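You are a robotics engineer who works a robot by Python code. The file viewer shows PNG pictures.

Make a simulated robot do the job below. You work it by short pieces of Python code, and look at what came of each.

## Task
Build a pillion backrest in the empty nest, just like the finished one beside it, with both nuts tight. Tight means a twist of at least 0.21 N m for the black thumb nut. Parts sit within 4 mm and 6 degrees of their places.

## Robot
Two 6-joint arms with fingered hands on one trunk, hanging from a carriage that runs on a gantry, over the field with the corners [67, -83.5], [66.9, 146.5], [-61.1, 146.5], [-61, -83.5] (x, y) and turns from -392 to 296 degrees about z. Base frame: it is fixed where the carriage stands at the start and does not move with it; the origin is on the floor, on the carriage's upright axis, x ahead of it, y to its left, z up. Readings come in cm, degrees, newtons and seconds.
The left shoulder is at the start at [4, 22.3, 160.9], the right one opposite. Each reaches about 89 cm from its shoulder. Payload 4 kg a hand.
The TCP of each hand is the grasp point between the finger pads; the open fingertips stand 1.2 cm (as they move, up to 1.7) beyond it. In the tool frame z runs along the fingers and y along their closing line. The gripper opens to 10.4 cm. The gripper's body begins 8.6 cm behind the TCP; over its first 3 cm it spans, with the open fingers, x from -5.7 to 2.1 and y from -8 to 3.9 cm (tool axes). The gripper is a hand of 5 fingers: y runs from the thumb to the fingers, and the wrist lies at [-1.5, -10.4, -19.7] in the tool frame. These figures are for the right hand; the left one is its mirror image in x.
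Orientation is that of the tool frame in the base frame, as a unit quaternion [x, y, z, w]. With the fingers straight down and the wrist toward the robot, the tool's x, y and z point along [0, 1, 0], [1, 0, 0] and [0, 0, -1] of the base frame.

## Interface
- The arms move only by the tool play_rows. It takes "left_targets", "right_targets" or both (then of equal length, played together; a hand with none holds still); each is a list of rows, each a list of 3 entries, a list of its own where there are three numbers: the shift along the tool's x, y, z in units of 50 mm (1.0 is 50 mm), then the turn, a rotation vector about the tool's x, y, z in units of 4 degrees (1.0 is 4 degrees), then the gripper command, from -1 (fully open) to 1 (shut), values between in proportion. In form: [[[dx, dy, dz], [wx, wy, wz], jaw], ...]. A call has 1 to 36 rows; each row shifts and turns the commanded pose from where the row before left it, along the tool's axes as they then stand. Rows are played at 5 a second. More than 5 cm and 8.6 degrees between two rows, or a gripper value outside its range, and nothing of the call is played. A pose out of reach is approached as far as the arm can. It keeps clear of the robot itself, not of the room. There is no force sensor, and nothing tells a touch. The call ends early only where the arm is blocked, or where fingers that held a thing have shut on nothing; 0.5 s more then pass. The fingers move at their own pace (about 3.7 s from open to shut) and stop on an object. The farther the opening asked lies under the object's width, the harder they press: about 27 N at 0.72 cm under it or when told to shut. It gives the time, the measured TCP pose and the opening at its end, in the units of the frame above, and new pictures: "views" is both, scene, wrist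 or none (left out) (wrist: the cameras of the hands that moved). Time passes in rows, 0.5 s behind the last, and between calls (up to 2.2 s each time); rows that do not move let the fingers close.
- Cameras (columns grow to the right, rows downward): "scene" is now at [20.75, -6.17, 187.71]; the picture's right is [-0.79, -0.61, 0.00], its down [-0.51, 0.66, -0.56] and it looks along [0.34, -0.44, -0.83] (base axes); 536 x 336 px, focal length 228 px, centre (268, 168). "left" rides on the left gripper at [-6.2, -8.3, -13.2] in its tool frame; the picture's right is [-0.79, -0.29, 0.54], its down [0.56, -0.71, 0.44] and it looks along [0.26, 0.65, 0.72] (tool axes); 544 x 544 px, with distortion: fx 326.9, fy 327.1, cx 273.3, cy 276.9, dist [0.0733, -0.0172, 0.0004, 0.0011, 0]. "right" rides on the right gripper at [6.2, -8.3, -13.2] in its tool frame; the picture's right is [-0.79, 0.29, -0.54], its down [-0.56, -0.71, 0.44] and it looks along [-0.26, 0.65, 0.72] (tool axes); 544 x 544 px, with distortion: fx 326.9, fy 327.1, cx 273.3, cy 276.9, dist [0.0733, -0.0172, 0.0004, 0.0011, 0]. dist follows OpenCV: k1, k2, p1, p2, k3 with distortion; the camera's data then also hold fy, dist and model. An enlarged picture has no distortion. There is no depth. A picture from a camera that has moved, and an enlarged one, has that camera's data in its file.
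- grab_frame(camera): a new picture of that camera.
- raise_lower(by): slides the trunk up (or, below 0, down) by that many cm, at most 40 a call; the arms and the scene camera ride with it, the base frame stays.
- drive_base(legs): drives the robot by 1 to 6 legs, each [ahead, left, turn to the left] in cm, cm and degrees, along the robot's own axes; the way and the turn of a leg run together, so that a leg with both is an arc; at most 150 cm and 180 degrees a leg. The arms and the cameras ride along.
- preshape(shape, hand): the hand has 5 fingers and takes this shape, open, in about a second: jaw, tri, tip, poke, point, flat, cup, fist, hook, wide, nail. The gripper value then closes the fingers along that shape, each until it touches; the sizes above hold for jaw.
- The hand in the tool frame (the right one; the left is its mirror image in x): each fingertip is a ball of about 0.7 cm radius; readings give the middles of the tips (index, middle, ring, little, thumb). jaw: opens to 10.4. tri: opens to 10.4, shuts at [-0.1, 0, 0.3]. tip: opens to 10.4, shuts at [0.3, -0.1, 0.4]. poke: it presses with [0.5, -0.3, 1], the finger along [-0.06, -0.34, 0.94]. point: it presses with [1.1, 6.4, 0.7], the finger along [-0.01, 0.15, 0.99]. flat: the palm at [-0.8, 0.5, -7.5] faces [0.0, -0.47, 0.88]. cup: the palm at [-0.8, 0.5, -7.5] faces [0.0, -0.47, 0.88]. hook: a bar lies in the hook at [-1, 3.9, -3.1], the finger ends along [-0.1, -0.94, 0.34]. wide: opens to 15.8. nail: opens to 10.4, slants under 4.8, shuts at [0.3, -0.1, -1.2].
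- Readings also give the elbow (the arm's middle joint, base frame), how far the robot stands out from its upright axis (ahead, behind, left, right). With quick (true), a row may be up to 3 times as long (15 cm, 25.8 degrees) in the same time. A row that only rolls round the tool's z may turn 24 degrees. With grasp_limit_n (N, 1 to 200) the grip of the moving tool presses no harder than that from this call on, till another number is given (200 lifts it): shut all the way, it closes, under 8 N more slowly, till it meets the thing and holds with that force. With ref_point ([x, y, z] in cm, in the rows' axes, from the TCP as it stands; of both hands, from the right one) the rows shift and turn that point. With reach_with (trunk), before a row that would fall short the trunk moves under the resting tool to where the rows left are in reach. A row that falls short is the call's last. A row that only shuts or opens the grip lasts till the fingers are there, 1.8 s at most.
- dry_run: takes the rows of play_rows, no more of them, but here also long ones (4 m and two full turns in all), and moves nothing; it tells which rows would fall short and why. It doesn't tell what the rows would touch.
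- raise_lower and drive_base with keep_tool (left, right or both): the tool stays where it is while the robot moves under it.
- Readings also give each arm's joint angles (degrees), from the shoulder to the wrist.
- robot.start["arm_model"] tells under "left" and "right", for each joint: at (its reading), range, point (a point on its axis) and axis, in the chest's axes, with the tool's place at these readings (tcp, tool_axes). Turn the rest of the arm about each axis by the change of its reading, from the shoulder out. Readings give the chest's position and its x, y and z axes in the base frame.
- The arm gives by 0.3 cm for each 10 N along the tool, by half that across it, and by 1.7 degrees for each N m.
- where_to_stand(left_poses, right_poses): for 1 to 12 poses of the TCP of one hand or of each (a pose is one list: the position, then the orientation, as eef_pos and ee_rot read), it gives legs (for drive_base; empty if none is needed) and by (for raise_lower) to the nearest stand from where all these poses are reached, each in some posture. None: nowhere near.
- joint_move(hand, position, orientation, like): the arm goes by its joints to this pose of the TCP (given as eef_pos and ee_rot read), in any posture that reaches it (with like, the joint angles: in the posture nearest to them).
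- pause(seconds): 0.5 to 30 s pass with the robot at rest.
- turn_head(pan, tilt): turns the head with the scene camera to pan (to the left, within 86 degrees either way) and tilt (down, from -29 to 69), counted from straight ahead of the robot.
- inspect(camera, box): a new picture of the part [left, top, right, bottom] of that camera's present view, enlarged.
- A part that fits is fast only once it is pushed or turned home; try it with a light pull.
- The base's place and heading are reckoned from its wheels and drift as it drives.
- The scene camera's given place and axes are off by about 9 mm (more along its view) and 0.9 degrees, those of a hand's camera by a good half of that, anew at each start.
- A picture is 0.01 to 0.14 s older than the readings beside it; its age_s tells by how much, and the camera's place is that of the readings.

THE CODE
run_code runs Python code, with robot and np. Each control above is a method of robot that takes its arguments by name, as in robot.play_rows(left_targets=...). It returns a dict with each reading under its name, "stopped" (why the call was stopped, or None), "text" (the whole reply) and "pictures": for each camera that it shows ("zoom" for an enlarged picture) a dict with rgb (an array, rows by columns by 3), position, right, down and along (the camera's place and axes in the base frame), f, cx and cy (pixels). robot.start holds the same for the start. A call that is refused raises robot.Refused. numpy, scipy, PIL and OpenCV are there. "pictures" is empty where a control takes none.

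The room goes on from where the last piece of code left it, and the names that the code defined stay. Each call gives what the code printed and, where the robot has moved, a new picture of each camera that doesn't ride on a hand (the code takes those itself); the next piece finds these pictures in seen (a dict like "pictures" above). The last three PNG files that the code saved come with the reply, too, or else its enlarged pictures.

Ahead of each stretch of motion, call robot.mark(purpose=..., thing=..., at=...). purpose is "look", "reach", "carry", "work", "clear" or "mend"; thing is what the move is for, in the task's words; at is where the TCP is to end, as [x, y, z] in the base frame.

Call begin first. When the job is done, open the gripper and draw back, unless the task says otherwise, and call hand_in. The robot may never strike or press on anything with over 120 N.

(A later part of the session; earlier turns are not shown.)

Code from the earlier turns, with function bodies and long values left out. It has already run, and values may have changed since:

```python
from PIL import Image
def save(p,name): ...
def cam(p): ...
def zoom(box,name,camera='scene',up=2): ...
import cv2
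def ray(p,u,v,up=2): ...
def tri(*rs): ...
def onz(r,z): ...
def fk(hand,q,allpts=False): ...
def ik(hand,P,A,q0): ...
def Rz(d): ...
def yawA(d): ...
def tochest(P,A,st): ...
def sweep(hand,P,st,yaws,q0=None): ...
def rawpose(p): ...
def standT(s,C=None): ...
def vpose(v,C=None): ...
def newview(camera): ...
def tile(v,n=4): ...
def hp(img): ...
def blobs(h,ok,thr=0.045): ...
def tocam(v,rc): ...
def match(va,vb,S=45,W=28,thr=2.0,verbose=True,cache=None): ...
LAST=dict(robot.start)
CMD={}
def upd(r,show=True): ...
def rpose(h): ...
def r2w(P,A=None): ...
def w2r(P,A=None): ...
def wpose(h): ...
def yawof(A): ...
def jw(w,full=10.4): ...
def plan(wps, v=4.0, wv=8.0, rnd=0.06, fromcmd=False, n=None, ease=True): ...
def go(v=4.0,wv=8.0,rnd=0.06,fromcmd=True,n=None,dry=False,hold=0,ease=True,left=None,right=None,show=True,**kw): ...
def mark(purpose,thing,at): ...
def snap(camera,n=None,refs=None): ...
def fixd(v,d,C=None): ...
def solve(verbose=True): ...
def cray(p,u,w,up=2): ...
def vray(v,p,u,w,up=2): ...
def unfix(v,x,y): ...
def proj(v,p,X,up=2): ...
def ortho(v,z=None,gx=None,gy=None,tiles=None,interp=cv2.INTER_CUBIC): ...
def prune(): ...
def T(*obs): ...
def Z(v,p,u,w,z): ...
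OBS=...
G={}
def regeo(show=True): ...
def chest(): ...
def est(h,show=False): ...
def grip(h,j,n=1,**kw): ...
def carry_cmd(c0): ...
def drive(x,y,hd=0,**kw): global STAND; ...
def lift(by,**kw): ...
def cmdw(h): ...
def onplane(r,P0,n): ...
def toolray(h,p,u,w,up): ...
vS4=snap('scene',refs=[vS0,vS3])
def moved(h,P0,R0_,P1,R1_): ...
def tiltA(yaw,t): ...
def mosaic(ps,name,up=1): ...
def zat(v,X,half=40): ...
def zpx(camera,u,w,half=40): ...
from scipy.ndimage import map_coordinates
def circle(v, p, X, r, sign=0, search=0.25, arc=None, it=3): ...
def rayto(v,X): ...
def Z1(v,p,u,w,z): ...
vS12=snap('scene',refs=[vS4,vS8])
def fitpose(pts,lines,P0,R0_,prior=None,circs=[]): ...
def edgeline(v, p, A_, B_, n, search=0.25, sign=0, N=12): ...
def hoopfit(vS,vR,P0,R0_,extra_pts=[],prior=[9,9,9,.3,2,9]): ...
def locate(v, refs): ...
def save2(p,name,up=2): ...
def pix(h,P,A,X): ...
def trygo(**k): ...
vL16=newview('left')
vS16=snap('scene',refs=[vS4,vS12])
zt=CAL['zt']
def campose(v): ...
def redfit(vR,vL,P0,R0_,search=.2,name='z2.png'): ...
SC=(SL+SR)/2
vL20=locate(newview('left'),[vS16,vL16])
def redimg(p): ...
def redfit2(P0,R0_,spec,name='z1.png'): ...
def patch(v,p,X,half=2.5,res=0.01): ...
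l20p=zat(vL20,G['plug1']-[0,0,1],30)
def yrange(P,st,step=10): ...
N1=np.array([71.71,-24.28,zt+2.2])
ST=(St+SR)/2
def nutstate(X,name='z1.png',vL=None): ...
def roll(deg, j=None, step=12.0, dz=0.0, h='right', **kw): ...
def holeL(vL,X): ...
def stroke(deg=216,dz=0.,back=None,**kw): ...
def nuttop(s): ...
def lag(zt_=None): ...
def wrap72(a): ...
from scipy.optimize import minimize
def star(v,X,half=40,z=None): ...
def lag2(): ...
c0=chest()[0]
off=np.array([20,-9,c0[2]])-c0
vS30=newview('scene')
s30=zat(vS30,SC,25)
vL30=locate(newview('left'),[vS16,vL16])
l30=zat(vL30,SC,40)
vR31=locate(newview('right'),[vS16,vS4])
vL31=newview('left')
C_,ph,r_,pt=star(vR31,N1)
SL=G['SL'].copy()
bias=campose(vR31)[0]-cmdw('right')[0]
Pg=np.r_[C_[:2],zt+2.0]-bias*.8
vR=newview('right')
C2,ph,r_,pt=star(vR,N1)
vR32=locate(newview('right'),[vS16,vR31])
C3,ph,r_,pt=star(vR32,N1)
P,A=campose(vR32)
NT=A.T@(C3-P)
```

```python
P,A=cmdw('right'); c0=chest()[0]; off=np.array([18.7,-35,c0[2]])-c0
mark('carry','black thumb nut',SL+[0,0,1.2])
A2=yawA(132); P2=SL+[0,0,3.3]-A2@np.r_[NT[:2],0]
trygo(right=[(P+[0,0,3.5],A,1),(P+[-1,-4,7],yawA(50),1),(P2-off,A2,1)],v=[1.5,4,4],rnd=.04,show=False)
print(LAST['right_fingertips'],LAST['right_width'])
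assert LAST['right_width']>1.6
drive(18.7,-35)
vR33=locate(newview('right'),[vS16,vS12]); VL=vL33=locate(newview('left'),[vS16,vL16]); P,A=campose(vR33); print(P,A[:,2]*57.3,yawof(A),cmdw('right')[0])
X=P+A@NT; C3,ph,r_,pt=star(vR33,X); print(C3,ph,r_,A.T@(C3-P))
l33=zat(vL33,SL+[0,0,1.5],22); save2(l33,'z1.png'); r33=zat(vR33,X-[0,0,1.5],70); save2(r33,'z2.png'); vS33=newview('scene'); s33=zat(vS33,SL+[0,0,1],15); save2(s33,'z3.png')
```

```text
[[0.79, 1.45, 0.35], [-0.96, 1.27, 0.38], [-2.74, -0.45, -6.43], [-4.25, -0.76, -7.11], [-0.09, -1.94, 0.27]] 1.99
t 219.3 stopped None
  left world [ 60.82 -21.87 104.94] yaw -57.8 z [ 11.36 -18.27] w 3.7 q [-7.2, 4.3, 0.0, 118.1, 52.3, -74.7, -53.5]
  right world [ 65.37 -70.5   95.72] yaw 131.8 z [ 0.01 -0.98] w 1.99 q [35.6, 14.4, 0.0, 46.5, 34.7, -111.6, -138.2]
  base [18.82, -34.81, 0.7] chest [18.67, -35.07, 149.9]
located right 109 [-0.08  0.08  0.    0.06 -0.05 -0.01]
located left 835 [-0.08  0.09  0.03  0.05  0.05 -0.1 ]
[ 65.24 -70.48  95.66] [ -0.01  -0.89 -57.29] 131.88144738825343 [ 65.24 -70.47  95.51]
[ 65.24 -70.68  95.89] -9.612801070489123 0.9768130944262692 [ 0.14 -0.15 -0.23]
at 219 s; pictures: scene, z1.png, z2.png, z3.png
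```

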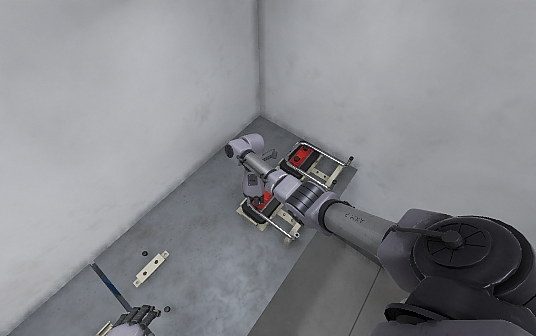

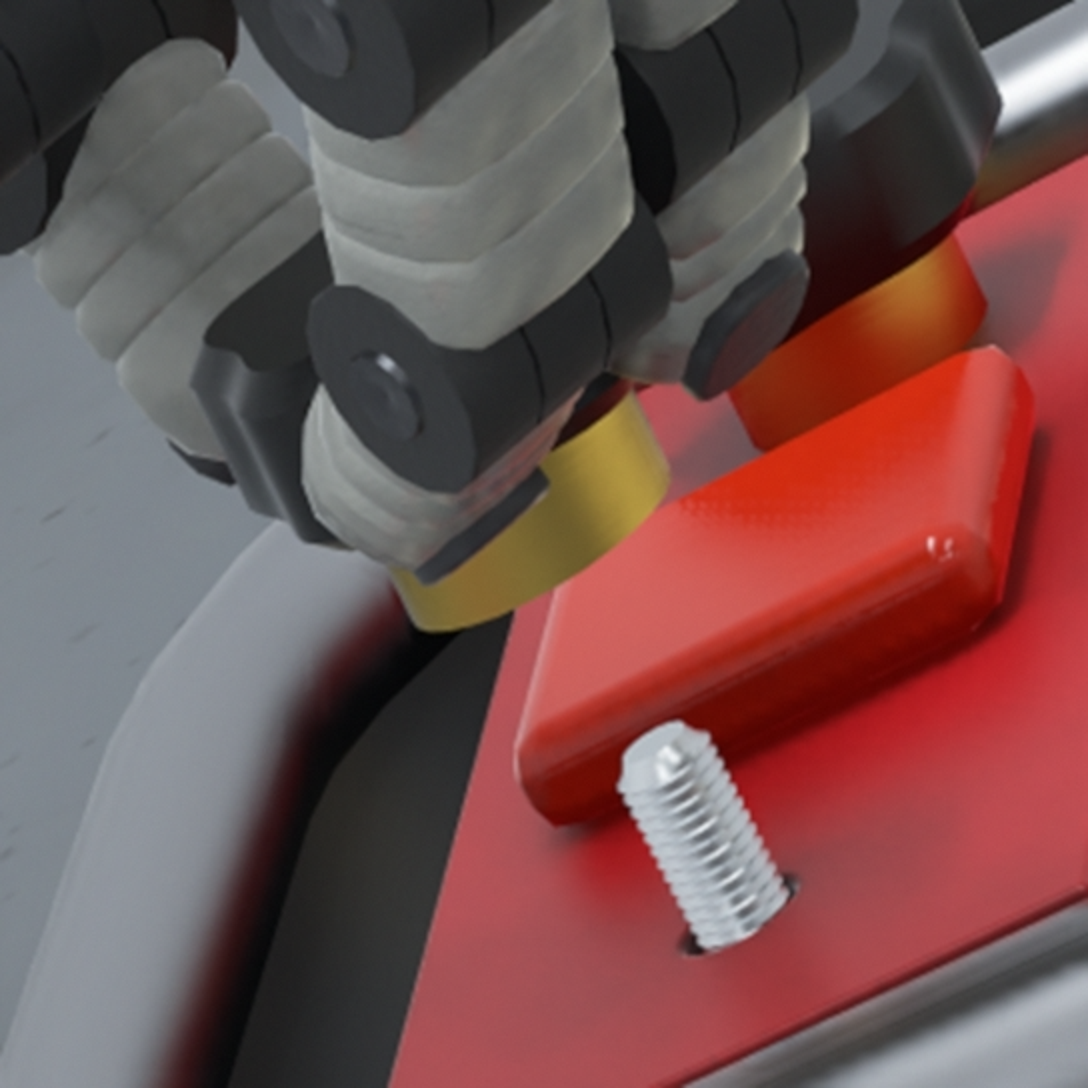

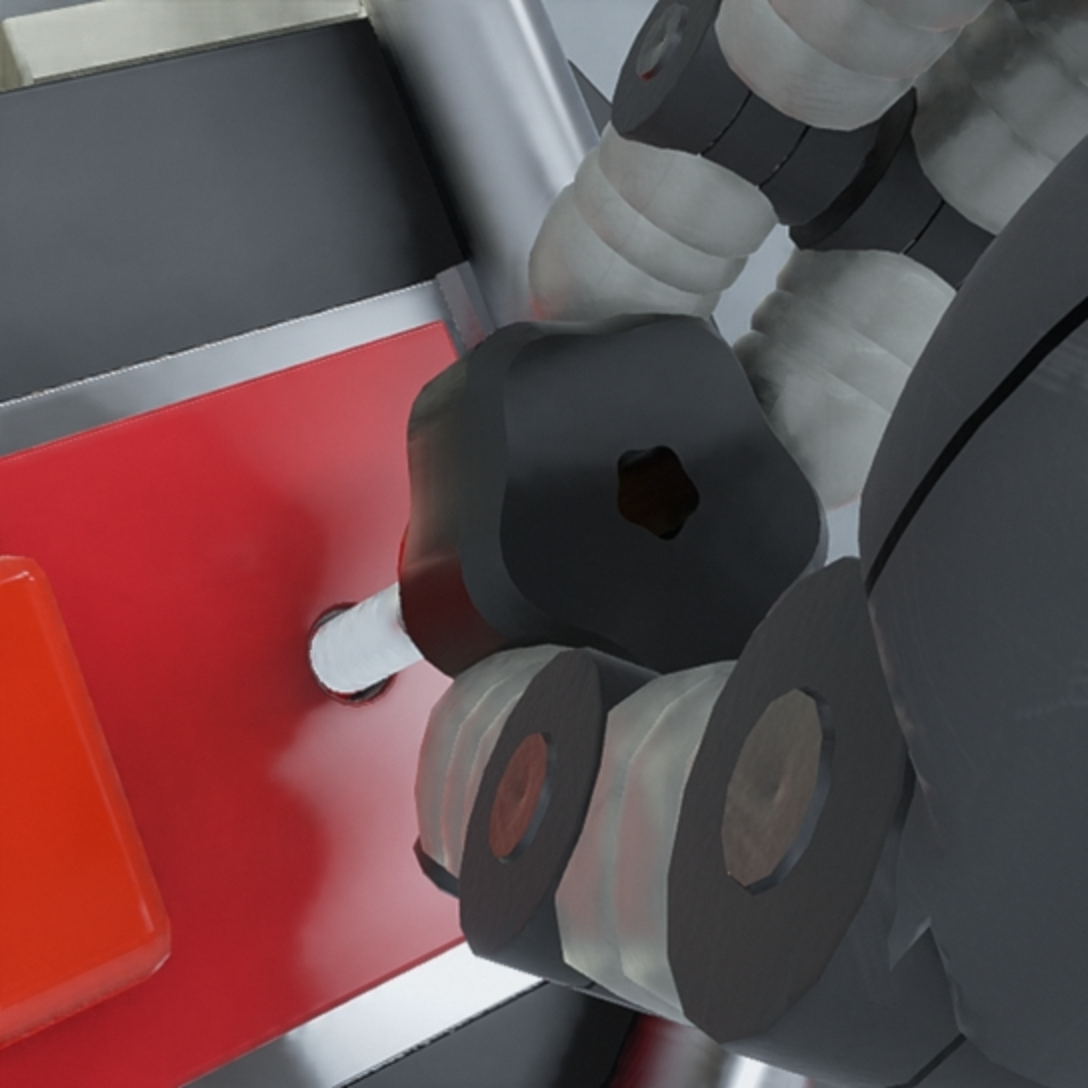

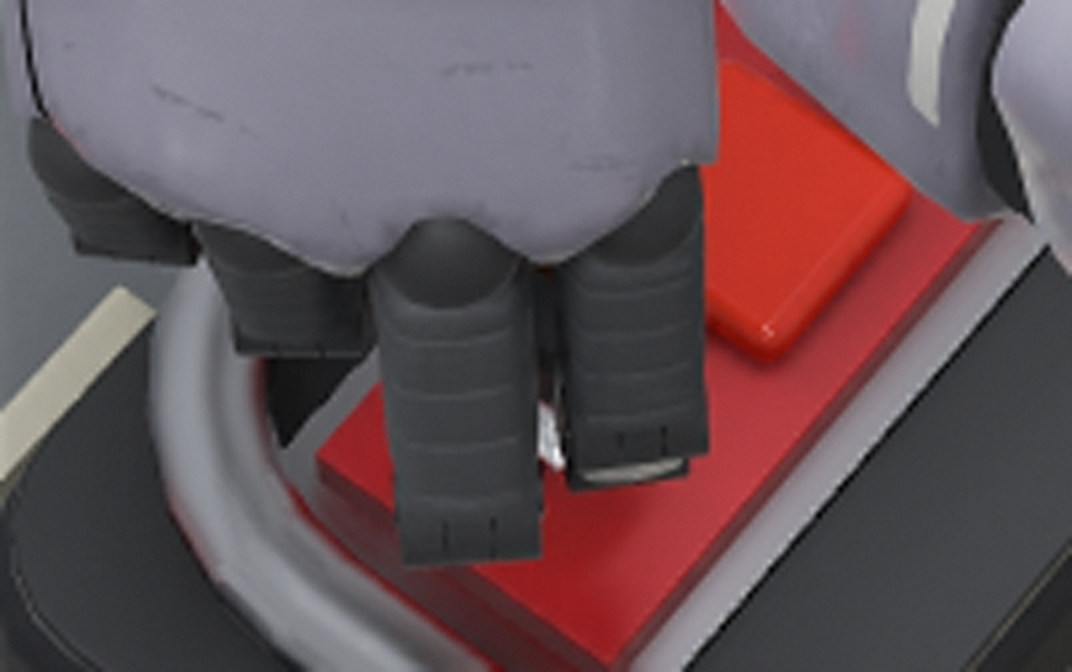

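```python
Nb=P+A@(NT+[0,0,2.2]); o,d=vray(vL33,l33,540.5,547); e1=o+d*((Nb-o)@d)-Nb; o,d=vray(vL33,l33,655,740); e2=o+d*((SL-o)@d)-SL; print(Nb,e1,SL,e2)
assert np.linalg.norm(e1-e2)<.2
Nb=Nb+e1-e2
Pc,Ac=cmdw('right'); dd=np.r_[(SL-Nb)[:2],0]
trygo(right=[(Pc+dd+[0,0,SL[2]+.4-Nb[2]],Ac,1),(Pc+dd+[0,0,91.22-Nb[2]],Ac,1)],v=[.5,.25],rnd=.02)
s=nutstate(SL)
```

```text
[ 65.25 -70.72  93.69] [0.05 0.01 0.02] [ 65.19 -70.66  92.2 ] [ 0.02 -0.    0.01]
t 221.8 stopped None
  left world [ 60.82 -21.88 104.94] yaw -57.8 z [ 11.36 -18.27] w 3.7 q [-7.2, 4.3, 0.0, 118.1, 52.3, -74.7, -53.5]
  right world [ 65.27 -70.41  93.26] yaw 131.8 z [ 0.11 -0.94] w 2.03 q [39.1, 13.5, 0.0, 35.4, 32.2, -105.1, -142.5]
  base [18.55, -35.19, 0.5] chest [18.67, -35.1, 149.9]
   right meas-cmd [0.12 0.   0.23] [-0.93 -0.12 -0.23]
located right 77 [-0.13  0.03 -0.13  0.06  0.01 -0.01]
tcp [ 65.15 -70.39  93.23] -cmd [0.01 0.02 0.21] yaw 131.86 cmd 132.07 tilt [-0.02 -0.83]
nut [ 65.18 -70.49  93.39] phase -9.6 rel 2.6 r 0.98 in tool [ 0.05 -0.1  -0.16]
top on axis [ 65.19 -70.65  93.62] 0.01 gap to plate 0.47
at 222 s; pictures: scene, z1.png
```

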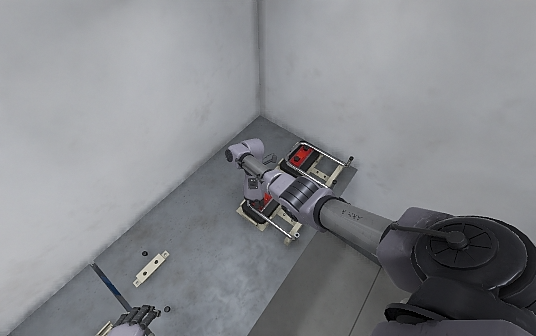

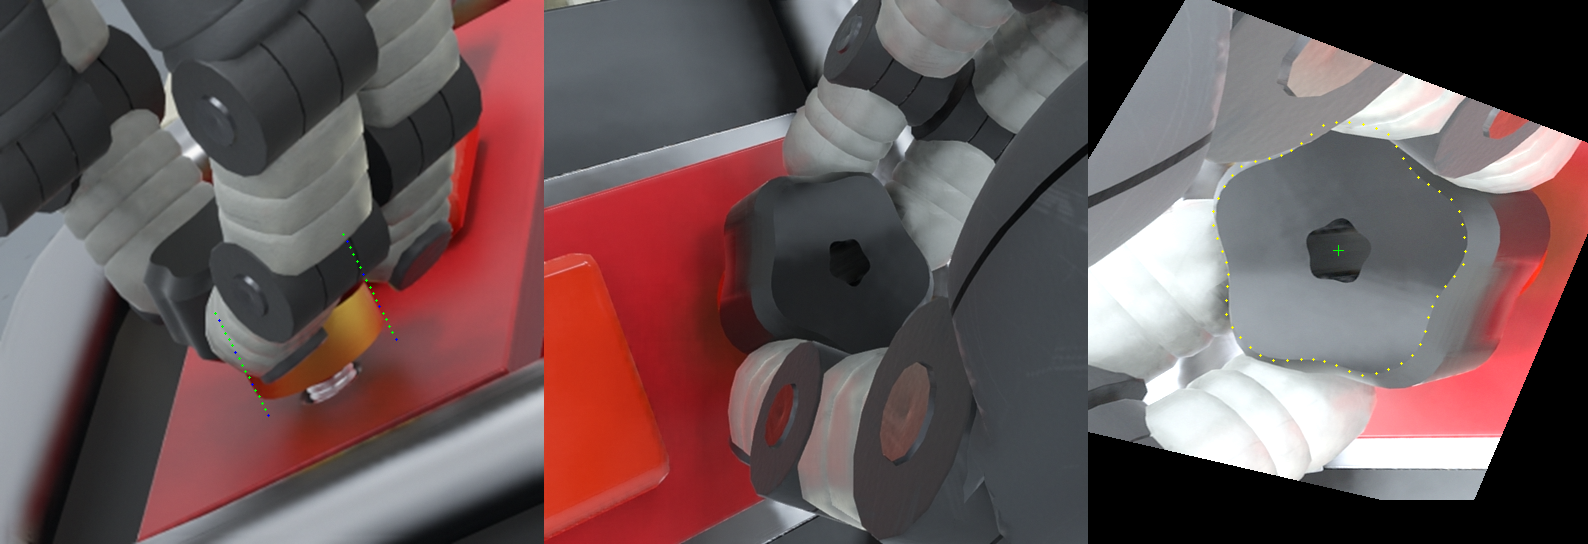

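```python
mark('work','black thumb nut',SL+[0,0,.8])
P0,A0=CMD['right']; ref=np.array([.14,-.15,0])
roll(288,step=8.5,dz=.1,ref_point=list(map(float,ref)))
P1,A1=CMD['right']; CMD['right']=(P1+A0@ref-A1@ref,A1); print(LAST['time_s'],LAST['right_joint angles'],LAST['right_fingertips'])
s=nutstate(SL)
```

```text
229.4 [34.7, 1.5, 0.0, 37.6, -14.8, -106.4, 155.9] [[0.7, 1.45, 0.41], [-0.97, 1.11, 0.41], [-2.74, -0.45, -6.43], [-4.25, -0.76, -7.11], [-0.08, -1.96, 0.31]]
located right 54 [ 0.14  0.06  0.1   0.13 -0.01 -0.07]
tcp [ 64.9  -70.55  93.18] -cmd [-0.05 -0.    0.25] yaw -156.27 cmd -155.93 tilt [-0.09 -1.2 ]
nut [ 65.09 -70.58  93.34] phase -6.0 rel 6.3 r 0.98 in tool [ 0.1  -0.17 -0.16]
top on axis [ 65.19 -70.63  93.48] 0.03 gap to plate 0.33
at 229 s; pictures: scene, z1.png
```

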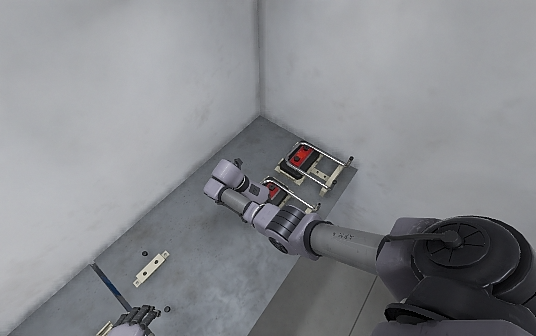

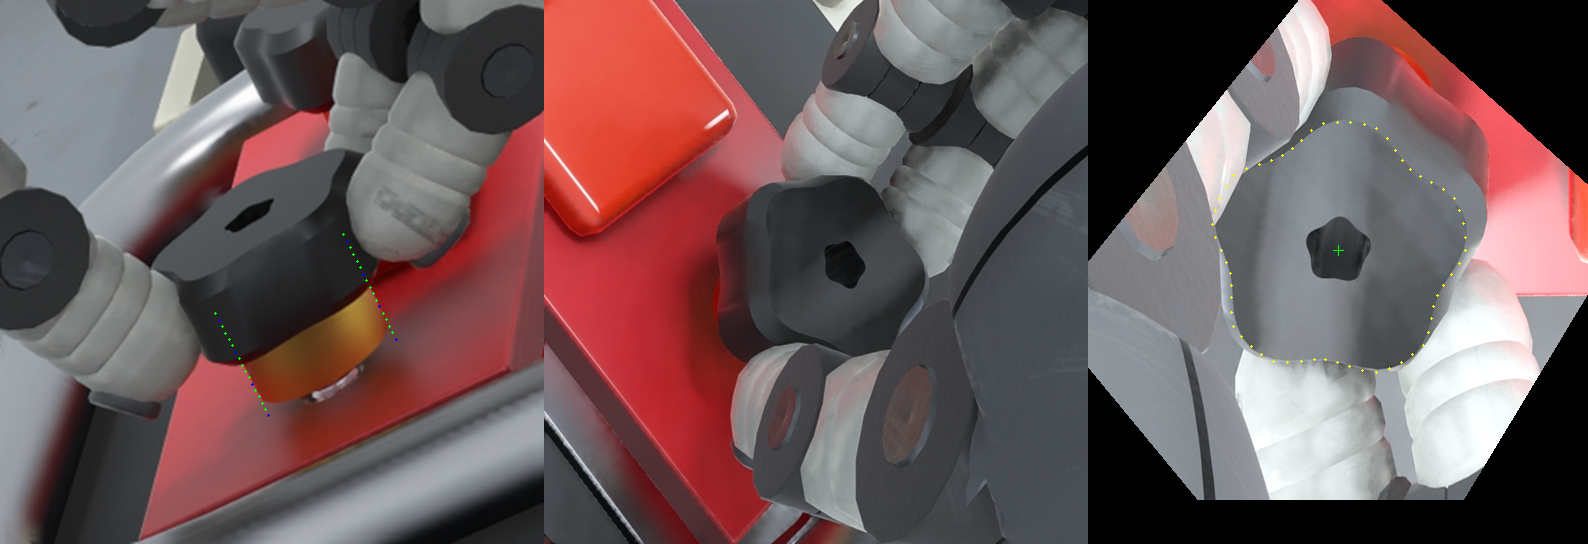

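```python
X=nuttop(s)
P,A=cmdw('right')
for i in range(3):
    if i==0: trygo(right=[(P+A@ref,A,jw(4.0))],n=4,show=False); print(LAST['right_width'])
    else: grip('right',jw(4.0))
    roll(-288,step=20); grip('right',1.0); roll(288,step=14,dz=.04)
    s=nutstate(SL); X=nuttop(s)
    if X[2]<93.19 or np.linalg.norm(X[:2]-SL[:2])>.3: break
```

```text
located left 476 [-0.09  0.09  0.    0.04  0.05 -0.1 ]
=> nut top [ 65.17 -70.62  93.44] 0.01 641 gap 0.31
4.11
t 237.5 None right w 2.16 [[0.67, 1.69, 0.44], [-0.94, 1.68, 0.42], [-2.6, -0.66, -5.97], [-4.21, -0.95, -6.5], [-0.03, -1.93, 0.32]]
located right 54 [ 0.02 -0.03  0.05  0.05 -0.02 -0.07]
tcp [ 65.1  -70.6   93.17] -cmd [-0.04  0.02  0.28] yaw -156.30 cmd -155.93 tilt [-0.02 -0.92]
nut [ 64.81 -70.91  93.33] phase -31.6 rel -19.3 r 0.99 in tool [ 0.17  0.4  -0.16]
top on axis [ 65.16 -70.81  93.77] 0.16 gap to plate 0.62
located left 505 [-0.01  0.09 -0.06 -0.06 -0.01 -0.  ]
=> nut top [ 65.05 -70.72  93.41] 0.14 654 gap 0.28
t 243.8 None right w 3.94 [[0.79, 2.72, 0.42], [-0.97, 2.66, 0.36], [-2.65, -0.67, -5.59], [-4.19, -0.94, -6.16], [-0.04, -2.86, 0.3]]
t 249.1 None right w 2.03 [[0.65, 1.62, 0.37], [-0.98, 1.53, 0.37], [-2.61, -0.69, -6.08], [-4.22, -1.04, -6.63], [-0.07, -1.84, 0.25]]
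located right 50 [-0.01  0.02 -0.04  0.02 -0.12 -0.12]
tcp [ 65.07 -70.52  93.05] -cmd [-0.07  0.1   0.21] yaw -155.86 cmd -155.93 tilt [ 0.19 -1.15]
nut [ 64.68 -70.86  93.21] phase -31.9 rel -20.0 r 0.96 in tool [ 0.16  0.5  -0.15]
top on axis [ 65.17 -70.79  93.84] 0.14 gap to plate 0.69
located left 507 [-0.03  0.1  -0.06 -0.07 -0.02  0.  ]
=> nut top [ 65.01 -70.68  93.37] 0.17 648 gap 0.24
t 255.3 None right w 3.99 [[0.78, 2.68, 0.42], [-0.94, 2.69, 0.38], [-2.6, -0.71, -5.53], [-4.21, -1.0, -6.27], [-0.04, -2.82, 0.35]]
t 261.4 None right w 2.04 [[0.82, 1.89, 0.42], [-1.04, 1.58, 0.4], [-2.73, -0.45, -6.49], [-4.23, -0.71, -6.94], [0.05, -1.78, 0.34]]
located right 49 [-0.03 -0.04  0.    0.16 -0.19 -0.16]
tcp [ 65.12 -70.49  93.02] -cmd [-0.02  0.13  0.21] yaw -155.84 cmd -155.93 tilt [ 0.01 -1.21]
nut [ 65.01 -70.77  93.18] phase -10.7 rel 1.1 r 0.87 in tool [ 0.21  0.22 -0.15]
top on axis [ 65.18 -70.72  93.39] 0.07 gap to plate 0.24
located left 475 [-0.03  0.02  0.    0.07 -0.    0.  ]
=> nut top [ 65.13 -70.68  93.22] 0.07 652 gap 0.09
at 266 s; pictures: scene, z1.png, z3.png
```

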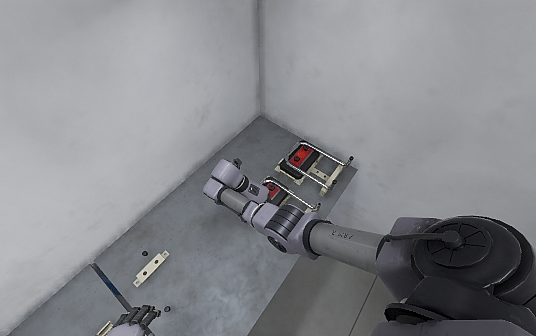

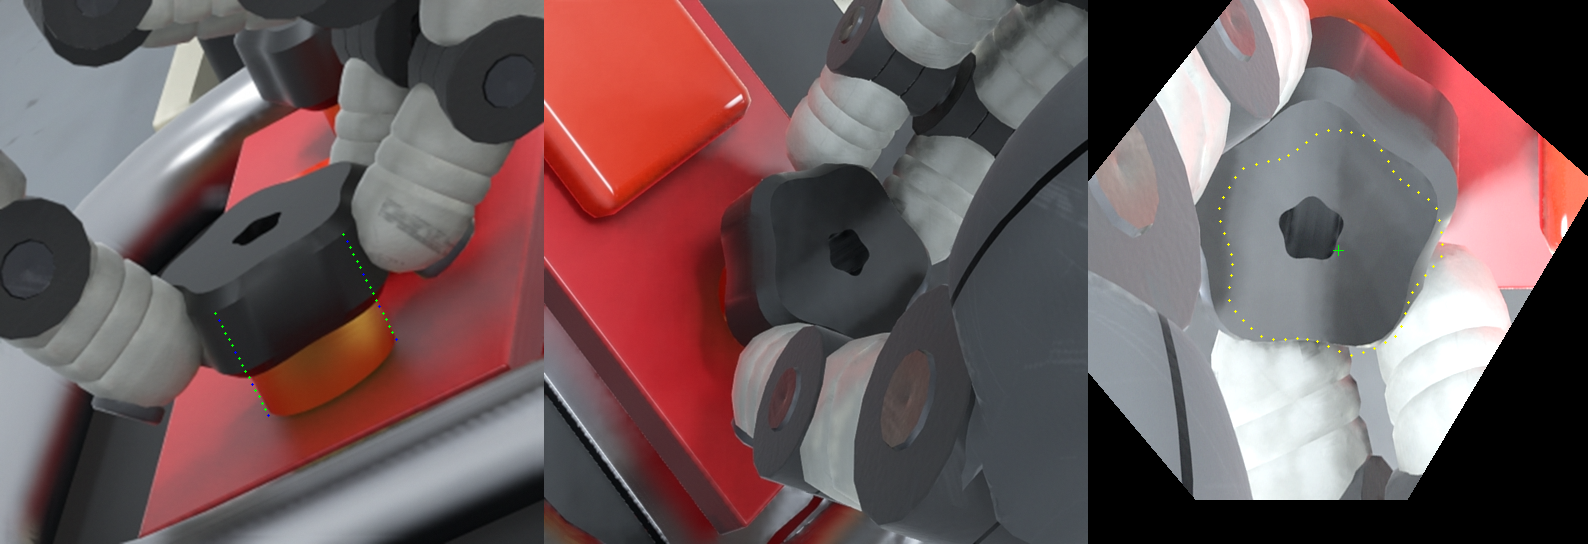

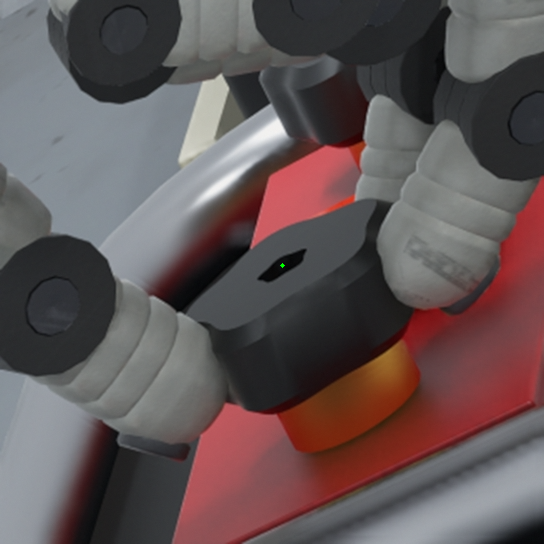

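```python
def star(v,X,half=40,z=None):
    z=z or zat(v,X,half); pt=patch(v,z,X); im=pt['rgb'].copy(); im[240:261,240:261]=cv2.medianBlur(im,7)[240:261,240:261]
    g=np.log(cv2.GaussianBlur(im.astype(np.float32).mean(2),(0,0),1.5)+5); gm=np.hypot(*np.gradient(g)); gm=cv2.GaussianBlur(np.minimum(gm,.015),(0,0),1.5)
    yy,xx=np.mgrid[-50:51,-50:51]; rr=np.hypot(xx,yy); k=(rr<26)/(rr<26).sum()-((rr>36)&(rr<46))/((rr>36)&(rr<46)).sum()
    sc=cv2.filter2D(g,-1,k.astype(np.float32))[200:301,200:301]; a,b=np.unravel_index(sc.argmin(),sc.shape); a-=50;b-=50
    th=np.radians(np.arange(0,360,2.))
    def cur(x,k=0):
        c=np.cos(5*(th-np.radians(x[2]))); r=x[3]*(np.minimum(1.255+.135*c,1.305+.01*c)*100 if k==0 else (31.5+3.0*c))
        return 250+x[0]-r*np.cos(th),250+x[1]-r*np.sin(th)
    f=lambda x:-map_coordinates(gm,cur(x),order=1).mean()-.5*map_coordinates(gm,cur(x,1),order=1).mean()+.5*(x[3]-.975)**2
    best=min((minimize(f,[a,b,d,.975],method='Nelder-Mead',options={'initial_simplex':np.array([a,b,d,.975])+np.r_[np.zeros((1,4)),np.diag([2,2,3,.02])],'xatol':.02,'fatol':1e-7}) for d in range(0,72,8)),key=lambda r:r.fun); x=best.x
    for a,b in np.array(cur(x)).T[::3]: cv2.circle(pt['rgb'],(int(b),int(a)),1,(255,255,0),-1)
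    return X-np.array([x[0],x[1],0])*.01,wrap72(x[2]),x[3],pt
s=nutstate(SL,'z2.png'); X=nuttop(s)
first=float(np.clip((X[2]-93.13)*3600-80,60,200)); print(first)
grip('right',jw(4.0)); roll(-288,step=20); grip('right',1.0); r0,_=lag()
n=int(np.ceil((288-first)/45))
for d_ in [first]+[(288-first)/n]*n:
    roll(d_,step=14); rel,ph=lag()
    if abs(wrap72(rel-r0))>7: break
s=nutstate(SL)
if yawof(s[4])<-100: X=nuttop(s)
```

```text
located right 49 [-0.03 -0.05  0.01  0.16 -0.19 -0.16]
tcp [ 65.12 -70.49  93.01] -cmd [-0.02  0.13  0.21] yaw -155.84 cmd -155.93 tilt [ 0.01 -1.2 ]
nut [ 65.15 -70.6   93.17] phase -1.8 rel 10.1 r 0.97 in tool [ 0.11  0.02 -0.16]
top on axis [ 65.19 -70.63  93.24] 0.03 gap to plate 0.09
located left 500 [-0.03  0.03  0.    0.07 -0.    0.  ]
=> nut top [ 65.17 -70.62  93.2 ] 0.01 650 gap 0.07
173.6638565098258
t 267.7 None right w 4.07 [[0.77, 2.67, 0.43], [-0.96, 2.83, 0.42], [-2.61, -0.66, -5.59], [-4.24, -0.92, -6.34], [0.01, -2.84, 0.33]]
t 273.2 None right w 1.92 [[0.65, 1.69, 0.42], [-0.99, 1.58, 0.55], [-2.59, -0.68, -6.11], [-4.24, -0.99, -6.6], [0.05, -1.92, 0.29]]
  yaw cmd 132.1 meas-cmd -0.13 phase -3.1 rel 9.1 r 0.97 w 1.92 [[0.65, 1.69, 0.42], [-0.99, 1.58, 0.55], [0.05, -1.92, 0.29]]
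  yaw cmd -41.6 meas-cmd -0.13 phase -32.4 rel 9.4 r 0.97 w 1.68 [[0.68, 1.61, 0.38], [-0.99, 1.58, 0.55], [-0.01, -1.97, 0.19]]
  yaw cmd -79.7 meas-cmd -0.21 phase 3.7 rel 11.7 r 0.97 w 1.79 [[0.68, 1.61, 0.38], [-0.99, 1.58, 0.55], [-0.01, -1.97, 0.19]]
  yaw cmd -117.8 meas-cmd 0.08 phase 35.6 rel 9.3 r 0.97 w 1.77 [[0.68, 1.61, 0.38], [-0.99, 1.58, 0.55], [0.11, -1.91, 0.41]]
  yaw cmd -155.9 meas-cmd -0.14 phase -3.6 rel 8.5 r 0.97 w 1.81 [[0.68, 1.61, 0.38], [-0.99, 1.58, 0.55], [-0.1, -1.87, 0.31]]
located right 50 [-0.04  0.13  0.03 -0.03 -0.03  0.06]
tcp [ 65.04 -70.61  93.08] -cmd [-0.1   0.01  0.27] yaw -156.10 cmd -155.93 tilt [ 0.14 -1.22]
nut [ 65.16 -70.55  93.24] phase -3.5 rel 8.6 r 0.97 in tool [ 0.   -0.14 -0.16]
top on axis [ 65.2 -70.6  93.3] 0.05 gap to plate 0.15
located left 510 [-0.07  0.05 -0.02  0.02  0.02 -0.07]
=> nut top [ 65.1  -70.58  93.13] 0.02 657 gap 0.00
at 281 s; pictures: scene, z2.png, z1.png, z3.png
```

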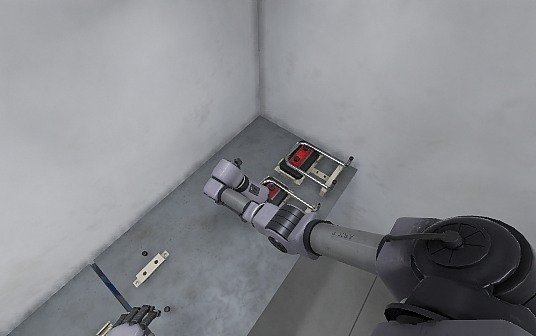

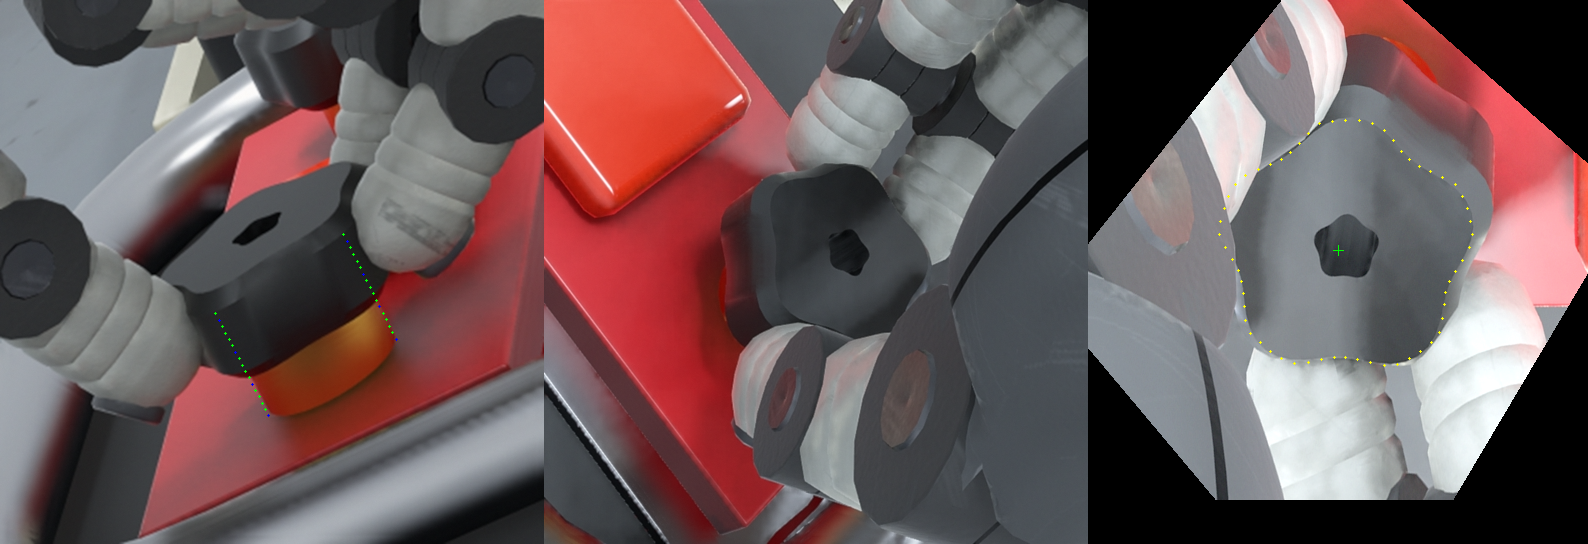

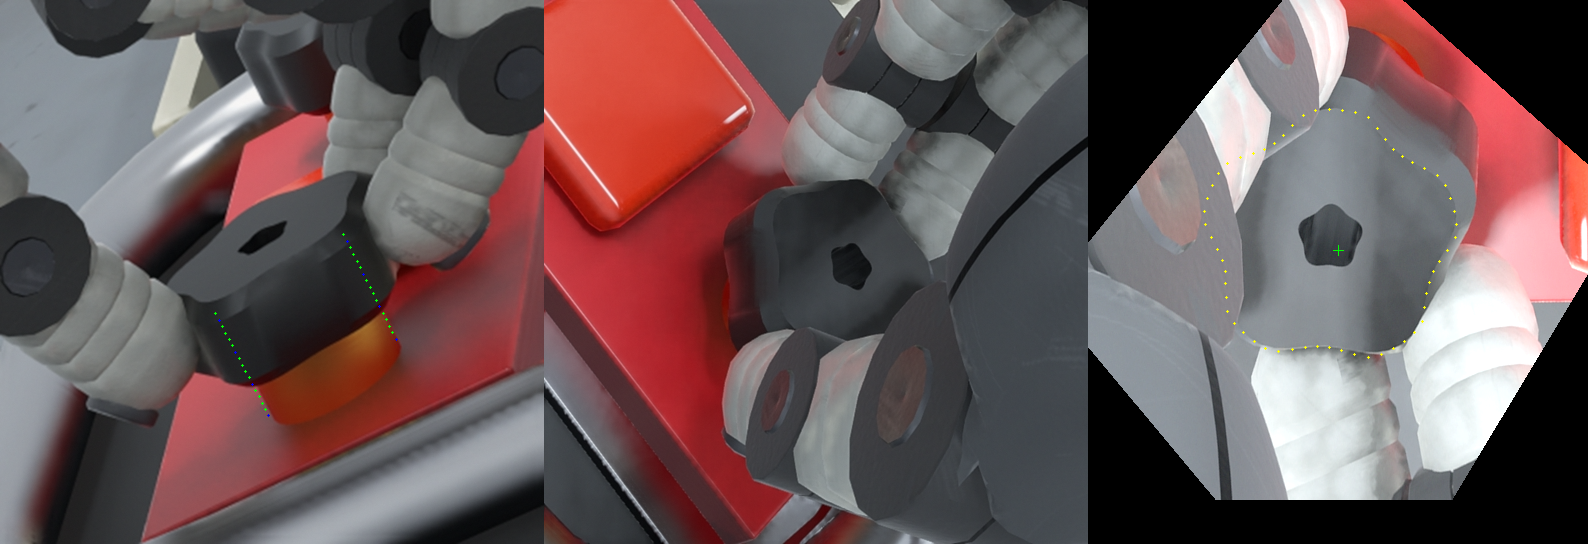

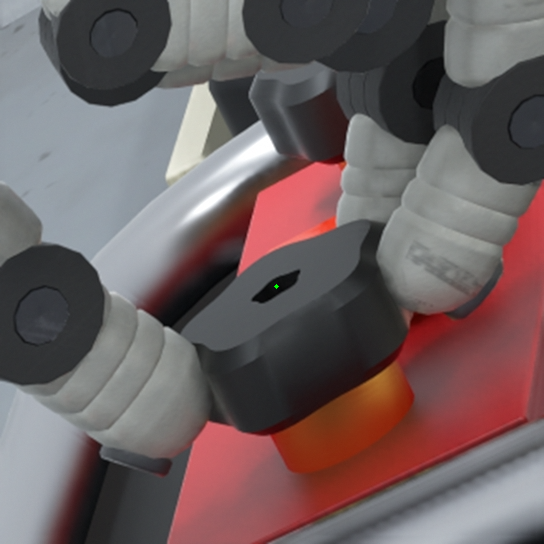

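```python
def lag3():
    v=locate(newview('right'),[vS16,vS12]); P,A=campose(v); X=P+A@[.03,.03,-.1]; C_,ph,r_,pt=star(v,X); rel=wrap72(ph-yawof(A))
    Pc,Ac=cmdw('right'); d1=yawof(A)-yawof(Ac); d2=yawof(r2w(*est('right'))[1])-yawof(Ac)
    print('  yaw cmd %.1f meas-cmd %.2f (est %.2f) phase %.1f rel %.1f'%(yawof(Ac),d1,d2,ph,rel),'w',LAST['right_width'],P-Pc); return rel,.6*d1+.4*d2,pt
grip('right',jw(4.0)); roll(-222,step=20); grip('right',1.0,grasp_limit_n=24); r0,d0,_=lag3()
for d_ in(55,25,20,15,15,15):
    roll(d_,step=10); rel,df,pt=lag3()
    if abs(wrap72(rel-r0))>8 or df>0.42: break
s=nutstate(SL)
```

```text
t 283.1 None right w 3.86 [[0.82, 2.68, 0.42], [-1.03, 2.74, 0.35], [-2.7, -0.78, -5.63], [-4.22, -0.85, -6.15], [-0.04, -2.94, 0.32]]
t 287.8 None right w 1.8 [[0.71, 1.69, 0.36], [-0.98, 1.46, 0.34], [-2.61, -0.65, -6.04], [-4.18, -0.93, -6.6], [-0.03, -1.82, 0.36]]
located right 476 [-0.09 -0.02 -0.05  0.02  0.03 -0.07]
  yaw cmd 66.1 meas-cmd -0.17 (est -0.16) phase -3.5 rel 2.6 w 1.8 [0.09 0.04 0.26]
located right 340 [-0.05  0.    0.06  0.13 -0.11 -0.07]
  yaw cmd 11.1 meas-cmd -0.32 (est -0.37) phase 14.4 rel 3.7 w 1.71 [ 0.07 -0.05  0.26]
located right 394 [ 0.02 -0.02  0.01  0.04  0.06 -0.09]
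  yaw cmd -13.9 meas-cmd -0.01 (est 0.03) phase -7.0 rel 7.0 w 1.63 [ 0.05 -0.04  0.25]
located right 395 [-0.09 -0.01  0.02 -0.01  0.04  0.01]
  yaw cmd -33.9 meas-cmd 0.20 (est 0.23) phase -18.2 rel 15.5 w 1.52 [ 0.01 -0.07  0.26]
located right 395 [-0.09 -0.01  0.02 -0.02  0.04  0.01]
tcp [ 65.15 -70.69  93.06] -cmd [ 0.01 -0.07  0.25] yaw -33.73 cmd -33.93 tilt [ 0.12 -0.71]
nut [ 65.13 -70.51  93.22] phase -18.2 rel 15.5 r 0.96 in tool [ 0.14 -0.11 -0.16]
top on axis [ 65.19 -70.66  93.02] 0.00 gap to plate -0.13
at 292 s; pictures: scene, z1.png
```

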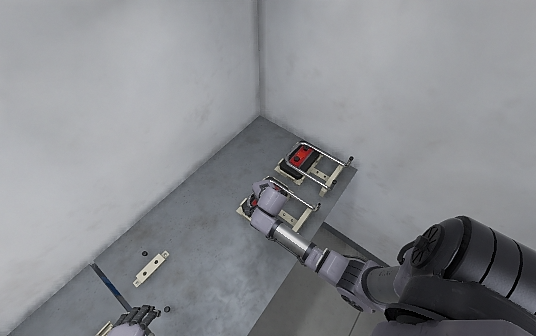

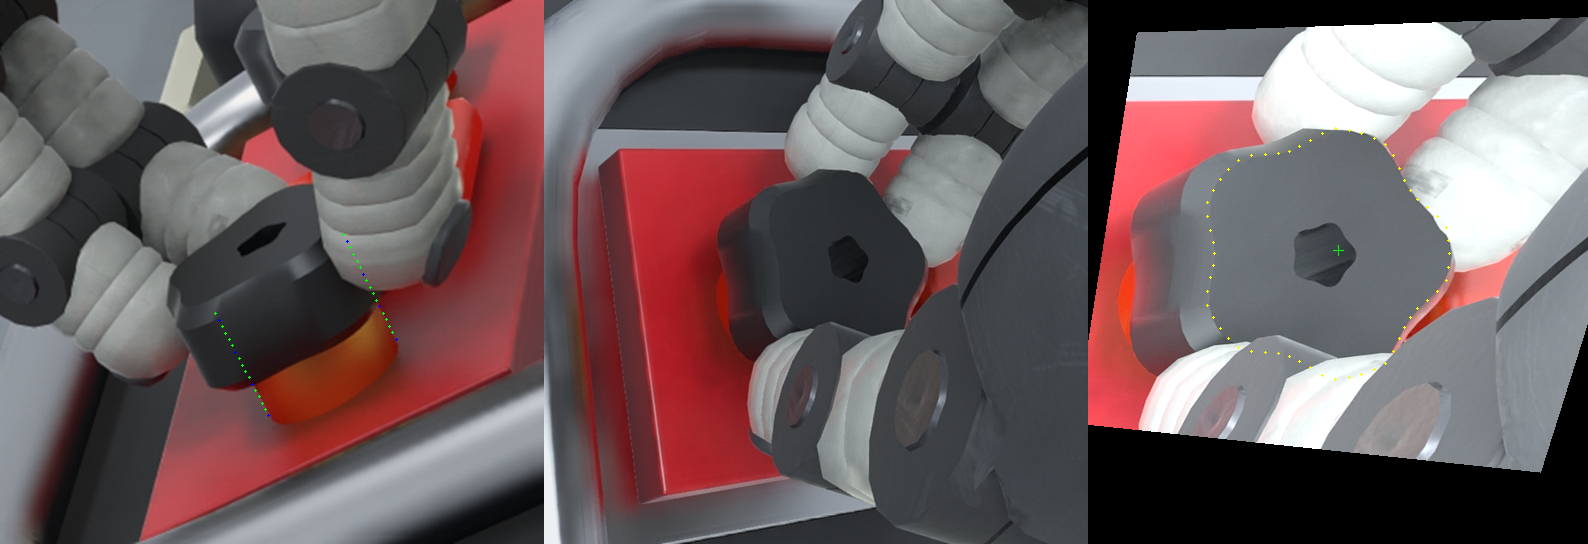

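```python
roll(15); a=lag3(); print(LAST['right_fingertips'])
mosaic([a[2]],'z1.png')
```

```text
located right 511 [-0.01  0.06  0.08  0.11 -0.02 -0.15]
  yaw cmd -48.9 meas-cmd 0.43 (est 0.33) phase -28.0 rel 20.5 w 1.55 [-0.04 -0.09  0.23]
[[0.67, 1.62, 0.45], [-1.01, 1.45, 0.26], [-2.68, -0.54, -6.58], [-4.26, -0.77, -7.01], [-0.15, -1.74, 0.26]]
at 293 s; pictures: scene, z1.png
```

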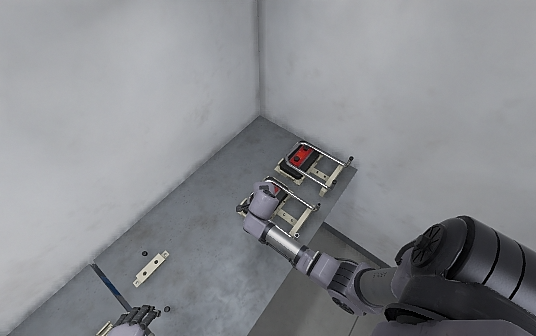

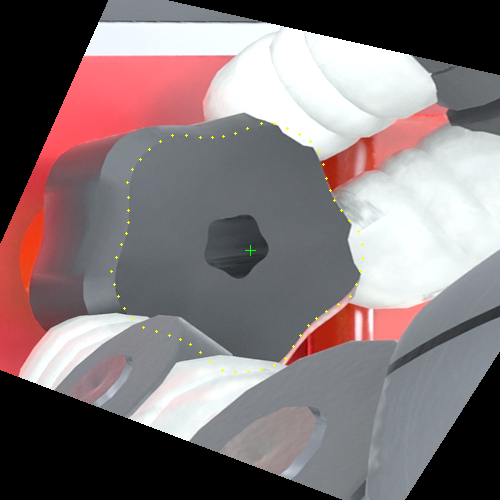

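```python
mark('clear','black thumb nut',SL+[0,0,5])
grip('right',jw(4.0)); a=lag3()
for st in[(14,-6,149.9,0),(14,-9,149.9,0)]: sweep('right',[66.3,-23,87],st,[25,40]);sweep('right',[66.3,-23,92],st,[25,40])
for st in[(6,-38,149.9,0),(8,-45,149.9,0)]: sweep('right',[45.2,-67,98.5],st,[25]);sweep('right',[45.2,-82,98.5],st,[25])
for st in[(26,-12,149.9,0),(25,-10,149.9,0)]: sweep('right',[87.3,-29.1,87],st,[10,20]);sweep('right',[87.3,-29.1,92],st,[10,20])
# plug size from stored picture
print([ (round(h,2),proj(vL20,l20p,np.r_[G['plug1'][:2],zt+h],1).round(0).tolist()) for h in(0,.9,1,1.1,2.2)])
im=np.array(Image.fromarray(np.asarray(l20p['rgb'],np.uint8)).resize((1088,1088),Image.BICUBIC)); im=(255*np.clip(im/140.,0,1)**.7).astype(np.uint8); th=np.linspace(0,6.28,40)
for h,r in[(0,.6),(1.0,.85),(2.2,.65)]:
    for u,w in proj(vL20,l20p,np.r_[G['plug1'][:2],zt+h]+r*np.c_[np.cos(th),np.sin(th),0*th],2): cv2.circle(im,(int(u),int(w)),2,(0,255,0),-1)
Image.fromarray(im).save('z1.png')
```

```text
t 294.3 None right w 4.1 [[0.73, 2.68, 0.35], [-0.98, 2.68, 0.31], [-2.61, -0.63, -5.67], [-4.15, -0.91, -6.16], [0.0, -2.8, 0.28]]
located right 517 [-0.08 -0.09  0.03  0.14  0.02  0.  ]
  yaw cmd -48.9 meas-cmd -0.01 (est 0.01) phase -26.9 rel 22.0 w 4.1 [-0.01 -0.09  0.26]
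right [66.3, -23, 87] yaw 25 [ 11.  -6.   0.  69.  12. -47. -31.] err 0.00 elb [ 28. -24. 117.] wr [ 57. -29. 107.]
right [66.3, -23, 87] yaw 40 [ 15.  -3.   0.  66.  24. -54. -50.] err 0.00 elb [ 30. -26. 117.] wr [ 59. -31. 107.]
right [66.3, -23, 92] yaw 25 [  9.  -7.   0.  80.  10. -56. -29.] err 0.00 elb [ 26. -24. 117.] wr [ 57. -29. 112.]
right [66.3, -23, 92] yaw 40 [ 12.  -4.   0.  79.  21. -63. -45.] err 0.00 elb [ 28. -26. 117.] wr [ 59. -31. 112.]
right [66.3, -23, 87] yaw 25 [ 12. -10.   0.  67.   8. -46. -30.] err 0.00 elb [ 28. -25. 117.] wr [ 57. -29. 107.]
right [66.3, -23, 87] yaw 40 [ 15.  -7.   0.  66.  20. -53. -48.] err 0.00 elb [ 30. -27. 118.] wr [ 59. -31. 107.]
right [66.3, -23, 92] yaw 25 [  9. -11.   0.  79.   5. -55. -28.] err 0.00 elb [ 27. -25. 117.] wr [ 57. -29. 112.]
right [66.3, -23, 92] yaw 40 [ 12.  -8.   0.  78.  17. -62. -45.] err 0.00 elb [ 28. -27. 117.] wr [ 59. -31. 112.]
right [45.2, -67, 98.5] yaw 25 [-15.  16.   0. 115.  27. -65. -20.] err 0.00 elb [  5. -70. 117.] wr [ 36. -73. 118.]
right [45.2, -82, 98.5] yaw 25 [-18.  46.   0. 104.  56. -46. -21.] err 0.00 elb [  5. -85. 126.] wr [ 36. -88. 118.]
right [45.2, -67, 98.5] yaw 25 [-16.  -1.   0. 119.  15. -69. -27.] err 0.00 elb [  5. -66. 116.] wr [ 36. -73. 118.]
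right [45.2, -82, 98.5] yaw 25 [-21.  36.   0. 113.  42. -52. -15.] err 0.00 elb [  5. -87. 123.] wr [ 36. -88. 118.]
right [87.3, -29.1, 87] yaw 10 [ 30.  -8.   0.  37.  -3. -30.  -6.] err 0.00 elb [ 50. -30. 122.] wr [ 77. -32. 107.]
right [87.3, -29.1, 87] yaw 20 [ 32.  -6.   0.  37.  11. -34. -26.] err 0.00 elb [ 51. -31. 122.] wr [ 78. -34. 107.]
right [87.3, -29.1, 92] yaw 10 [ 25.  -9.   0.  55.  -3. -44.  -7.] err 0.00 elb [ 47. -29. 120.] wr [ 77. -32. 112.]
right [87.3, -29.1, 92] yaw 20 [ 26.  -7.   0.  56.   7. -47. -22.] err 0.00 elb [ 48. -30. 121.] wr [ 78. -34. 112.]
right [87.3, -29.1, 87] yaw 10 [ 33.  -6.   0.  32.   1. -29.  -9.] err 0.00 elb [ 50. -29. 123.] wr [ 77. -32. 107.]
right [87.3, -29.1, 87] yaw 20 [ 36.  -4.   0.  31.  15. -32. -29.] err 0.00 elb [ 51. -30. 124.] wr [ 78. -34. 107.]
right [87.3, -29.1, 92] yaw 10 [ 27.  -6.   0.  53.  -0. -43.  -9.] err 0.00 elb [ 47. -29. 121.] wr [ 77. -32. 112.]
right [87.3, -29.1, 92] yaw 20 [ 28.  -4.   0.  52.  10. -46. -24.] err 0.00 elb [ 48. -30. 121.] wr [ 78. -34. 112.]
[(0, [[358.0, 350.0]]), (0.9, [[300.0, 300.0]]), (1, [[293.0, 294.0]]), (1.1, [[287.0, 289.0]]), (2.2, [[212.0, 225.0]])]
at 294 s; pictures: scene, z1.png
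```

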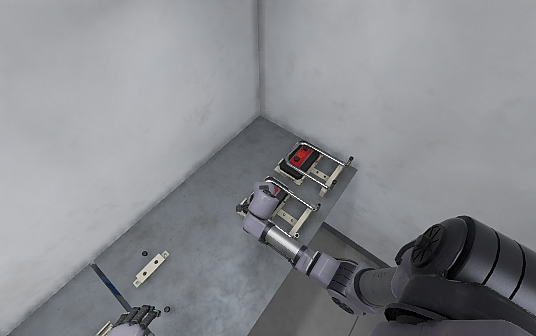

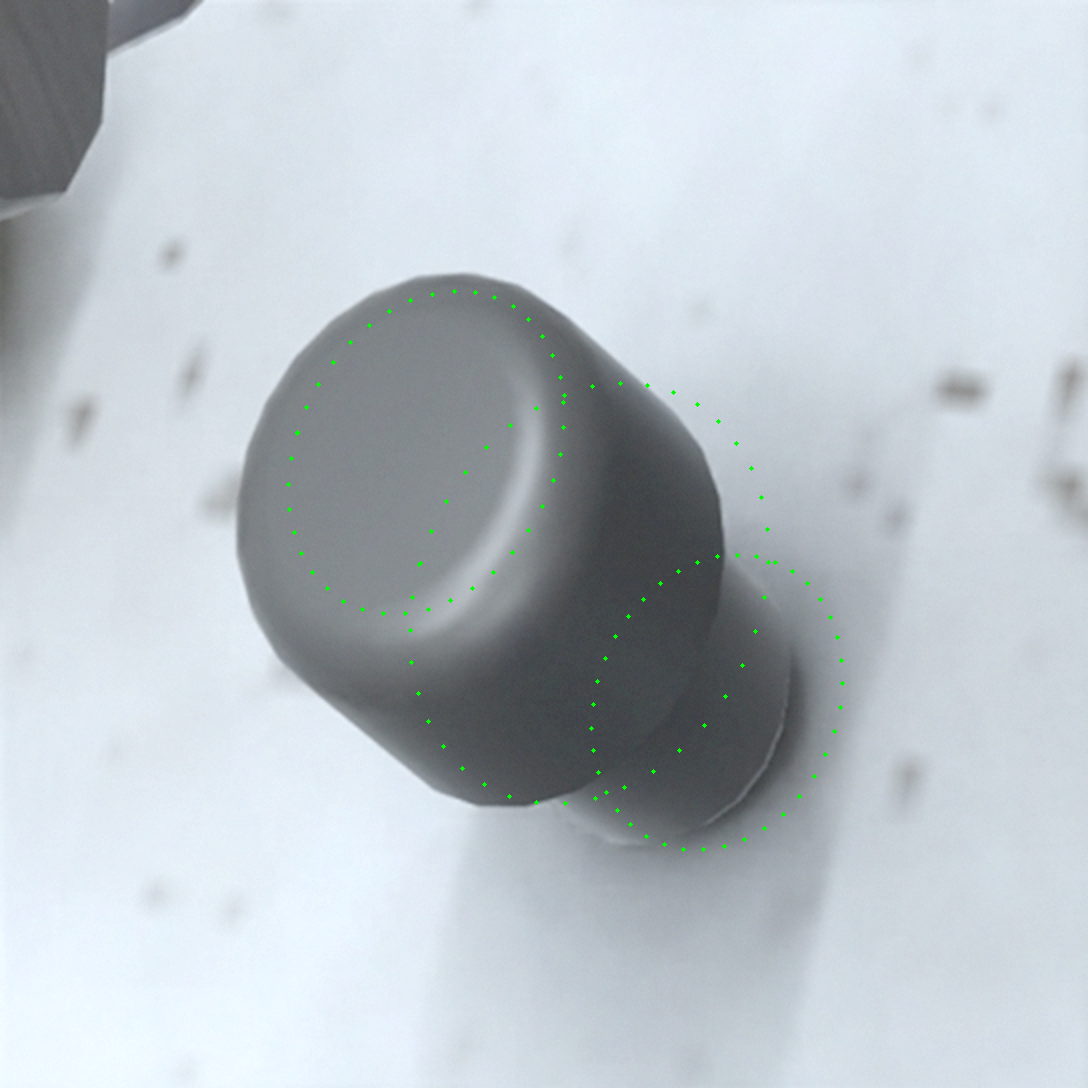

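```python
mark('work','black thumb nut',SL+[0,0,.8])
grip('right',1.0,grasp_limit_n=27); a=lag3()
roll(22); b=lag3(); print(LAST['right_fingertips'])
mosaic([a[2],b[2]],'z1.png')
```

```text
t 296.2 None right w 1.89 [[0.72, 1.66, 0.38], [-1.01, 1.42, 0.37], [-2.58, -0.63, -6.03], [-4.2, -1.05, -6.51], [-0.13, -1.8, 0.32]]
located right 521 [-0.07 -0.09  0.03  0.15  0.02  0.  ]
  yaw cmd -48.9 meas-cmd -0.01 (est -0.02) phase -27.8 rel 21.2 w 1.89 [-0.04 -0.11  0.26]
located right 436 [ 0.04  0.04  0.08  0.04  0.01 -0.04]
  yaw cmd -70.9 meas-cmd 0.01 (est -0.01) phase -33.6 rel -34.7 w 1.48 [ 0.08 -0.06  0.27]
[[0.73, 1.47, 0.42], [-1.01, 1.42, 0.37], [-2.7, -0.54, -6.57], [-4.27, -0.65, -7.0], [-0.51, -1.81, 0.18]]
at 297 s; pictures: scene, z1.png
```

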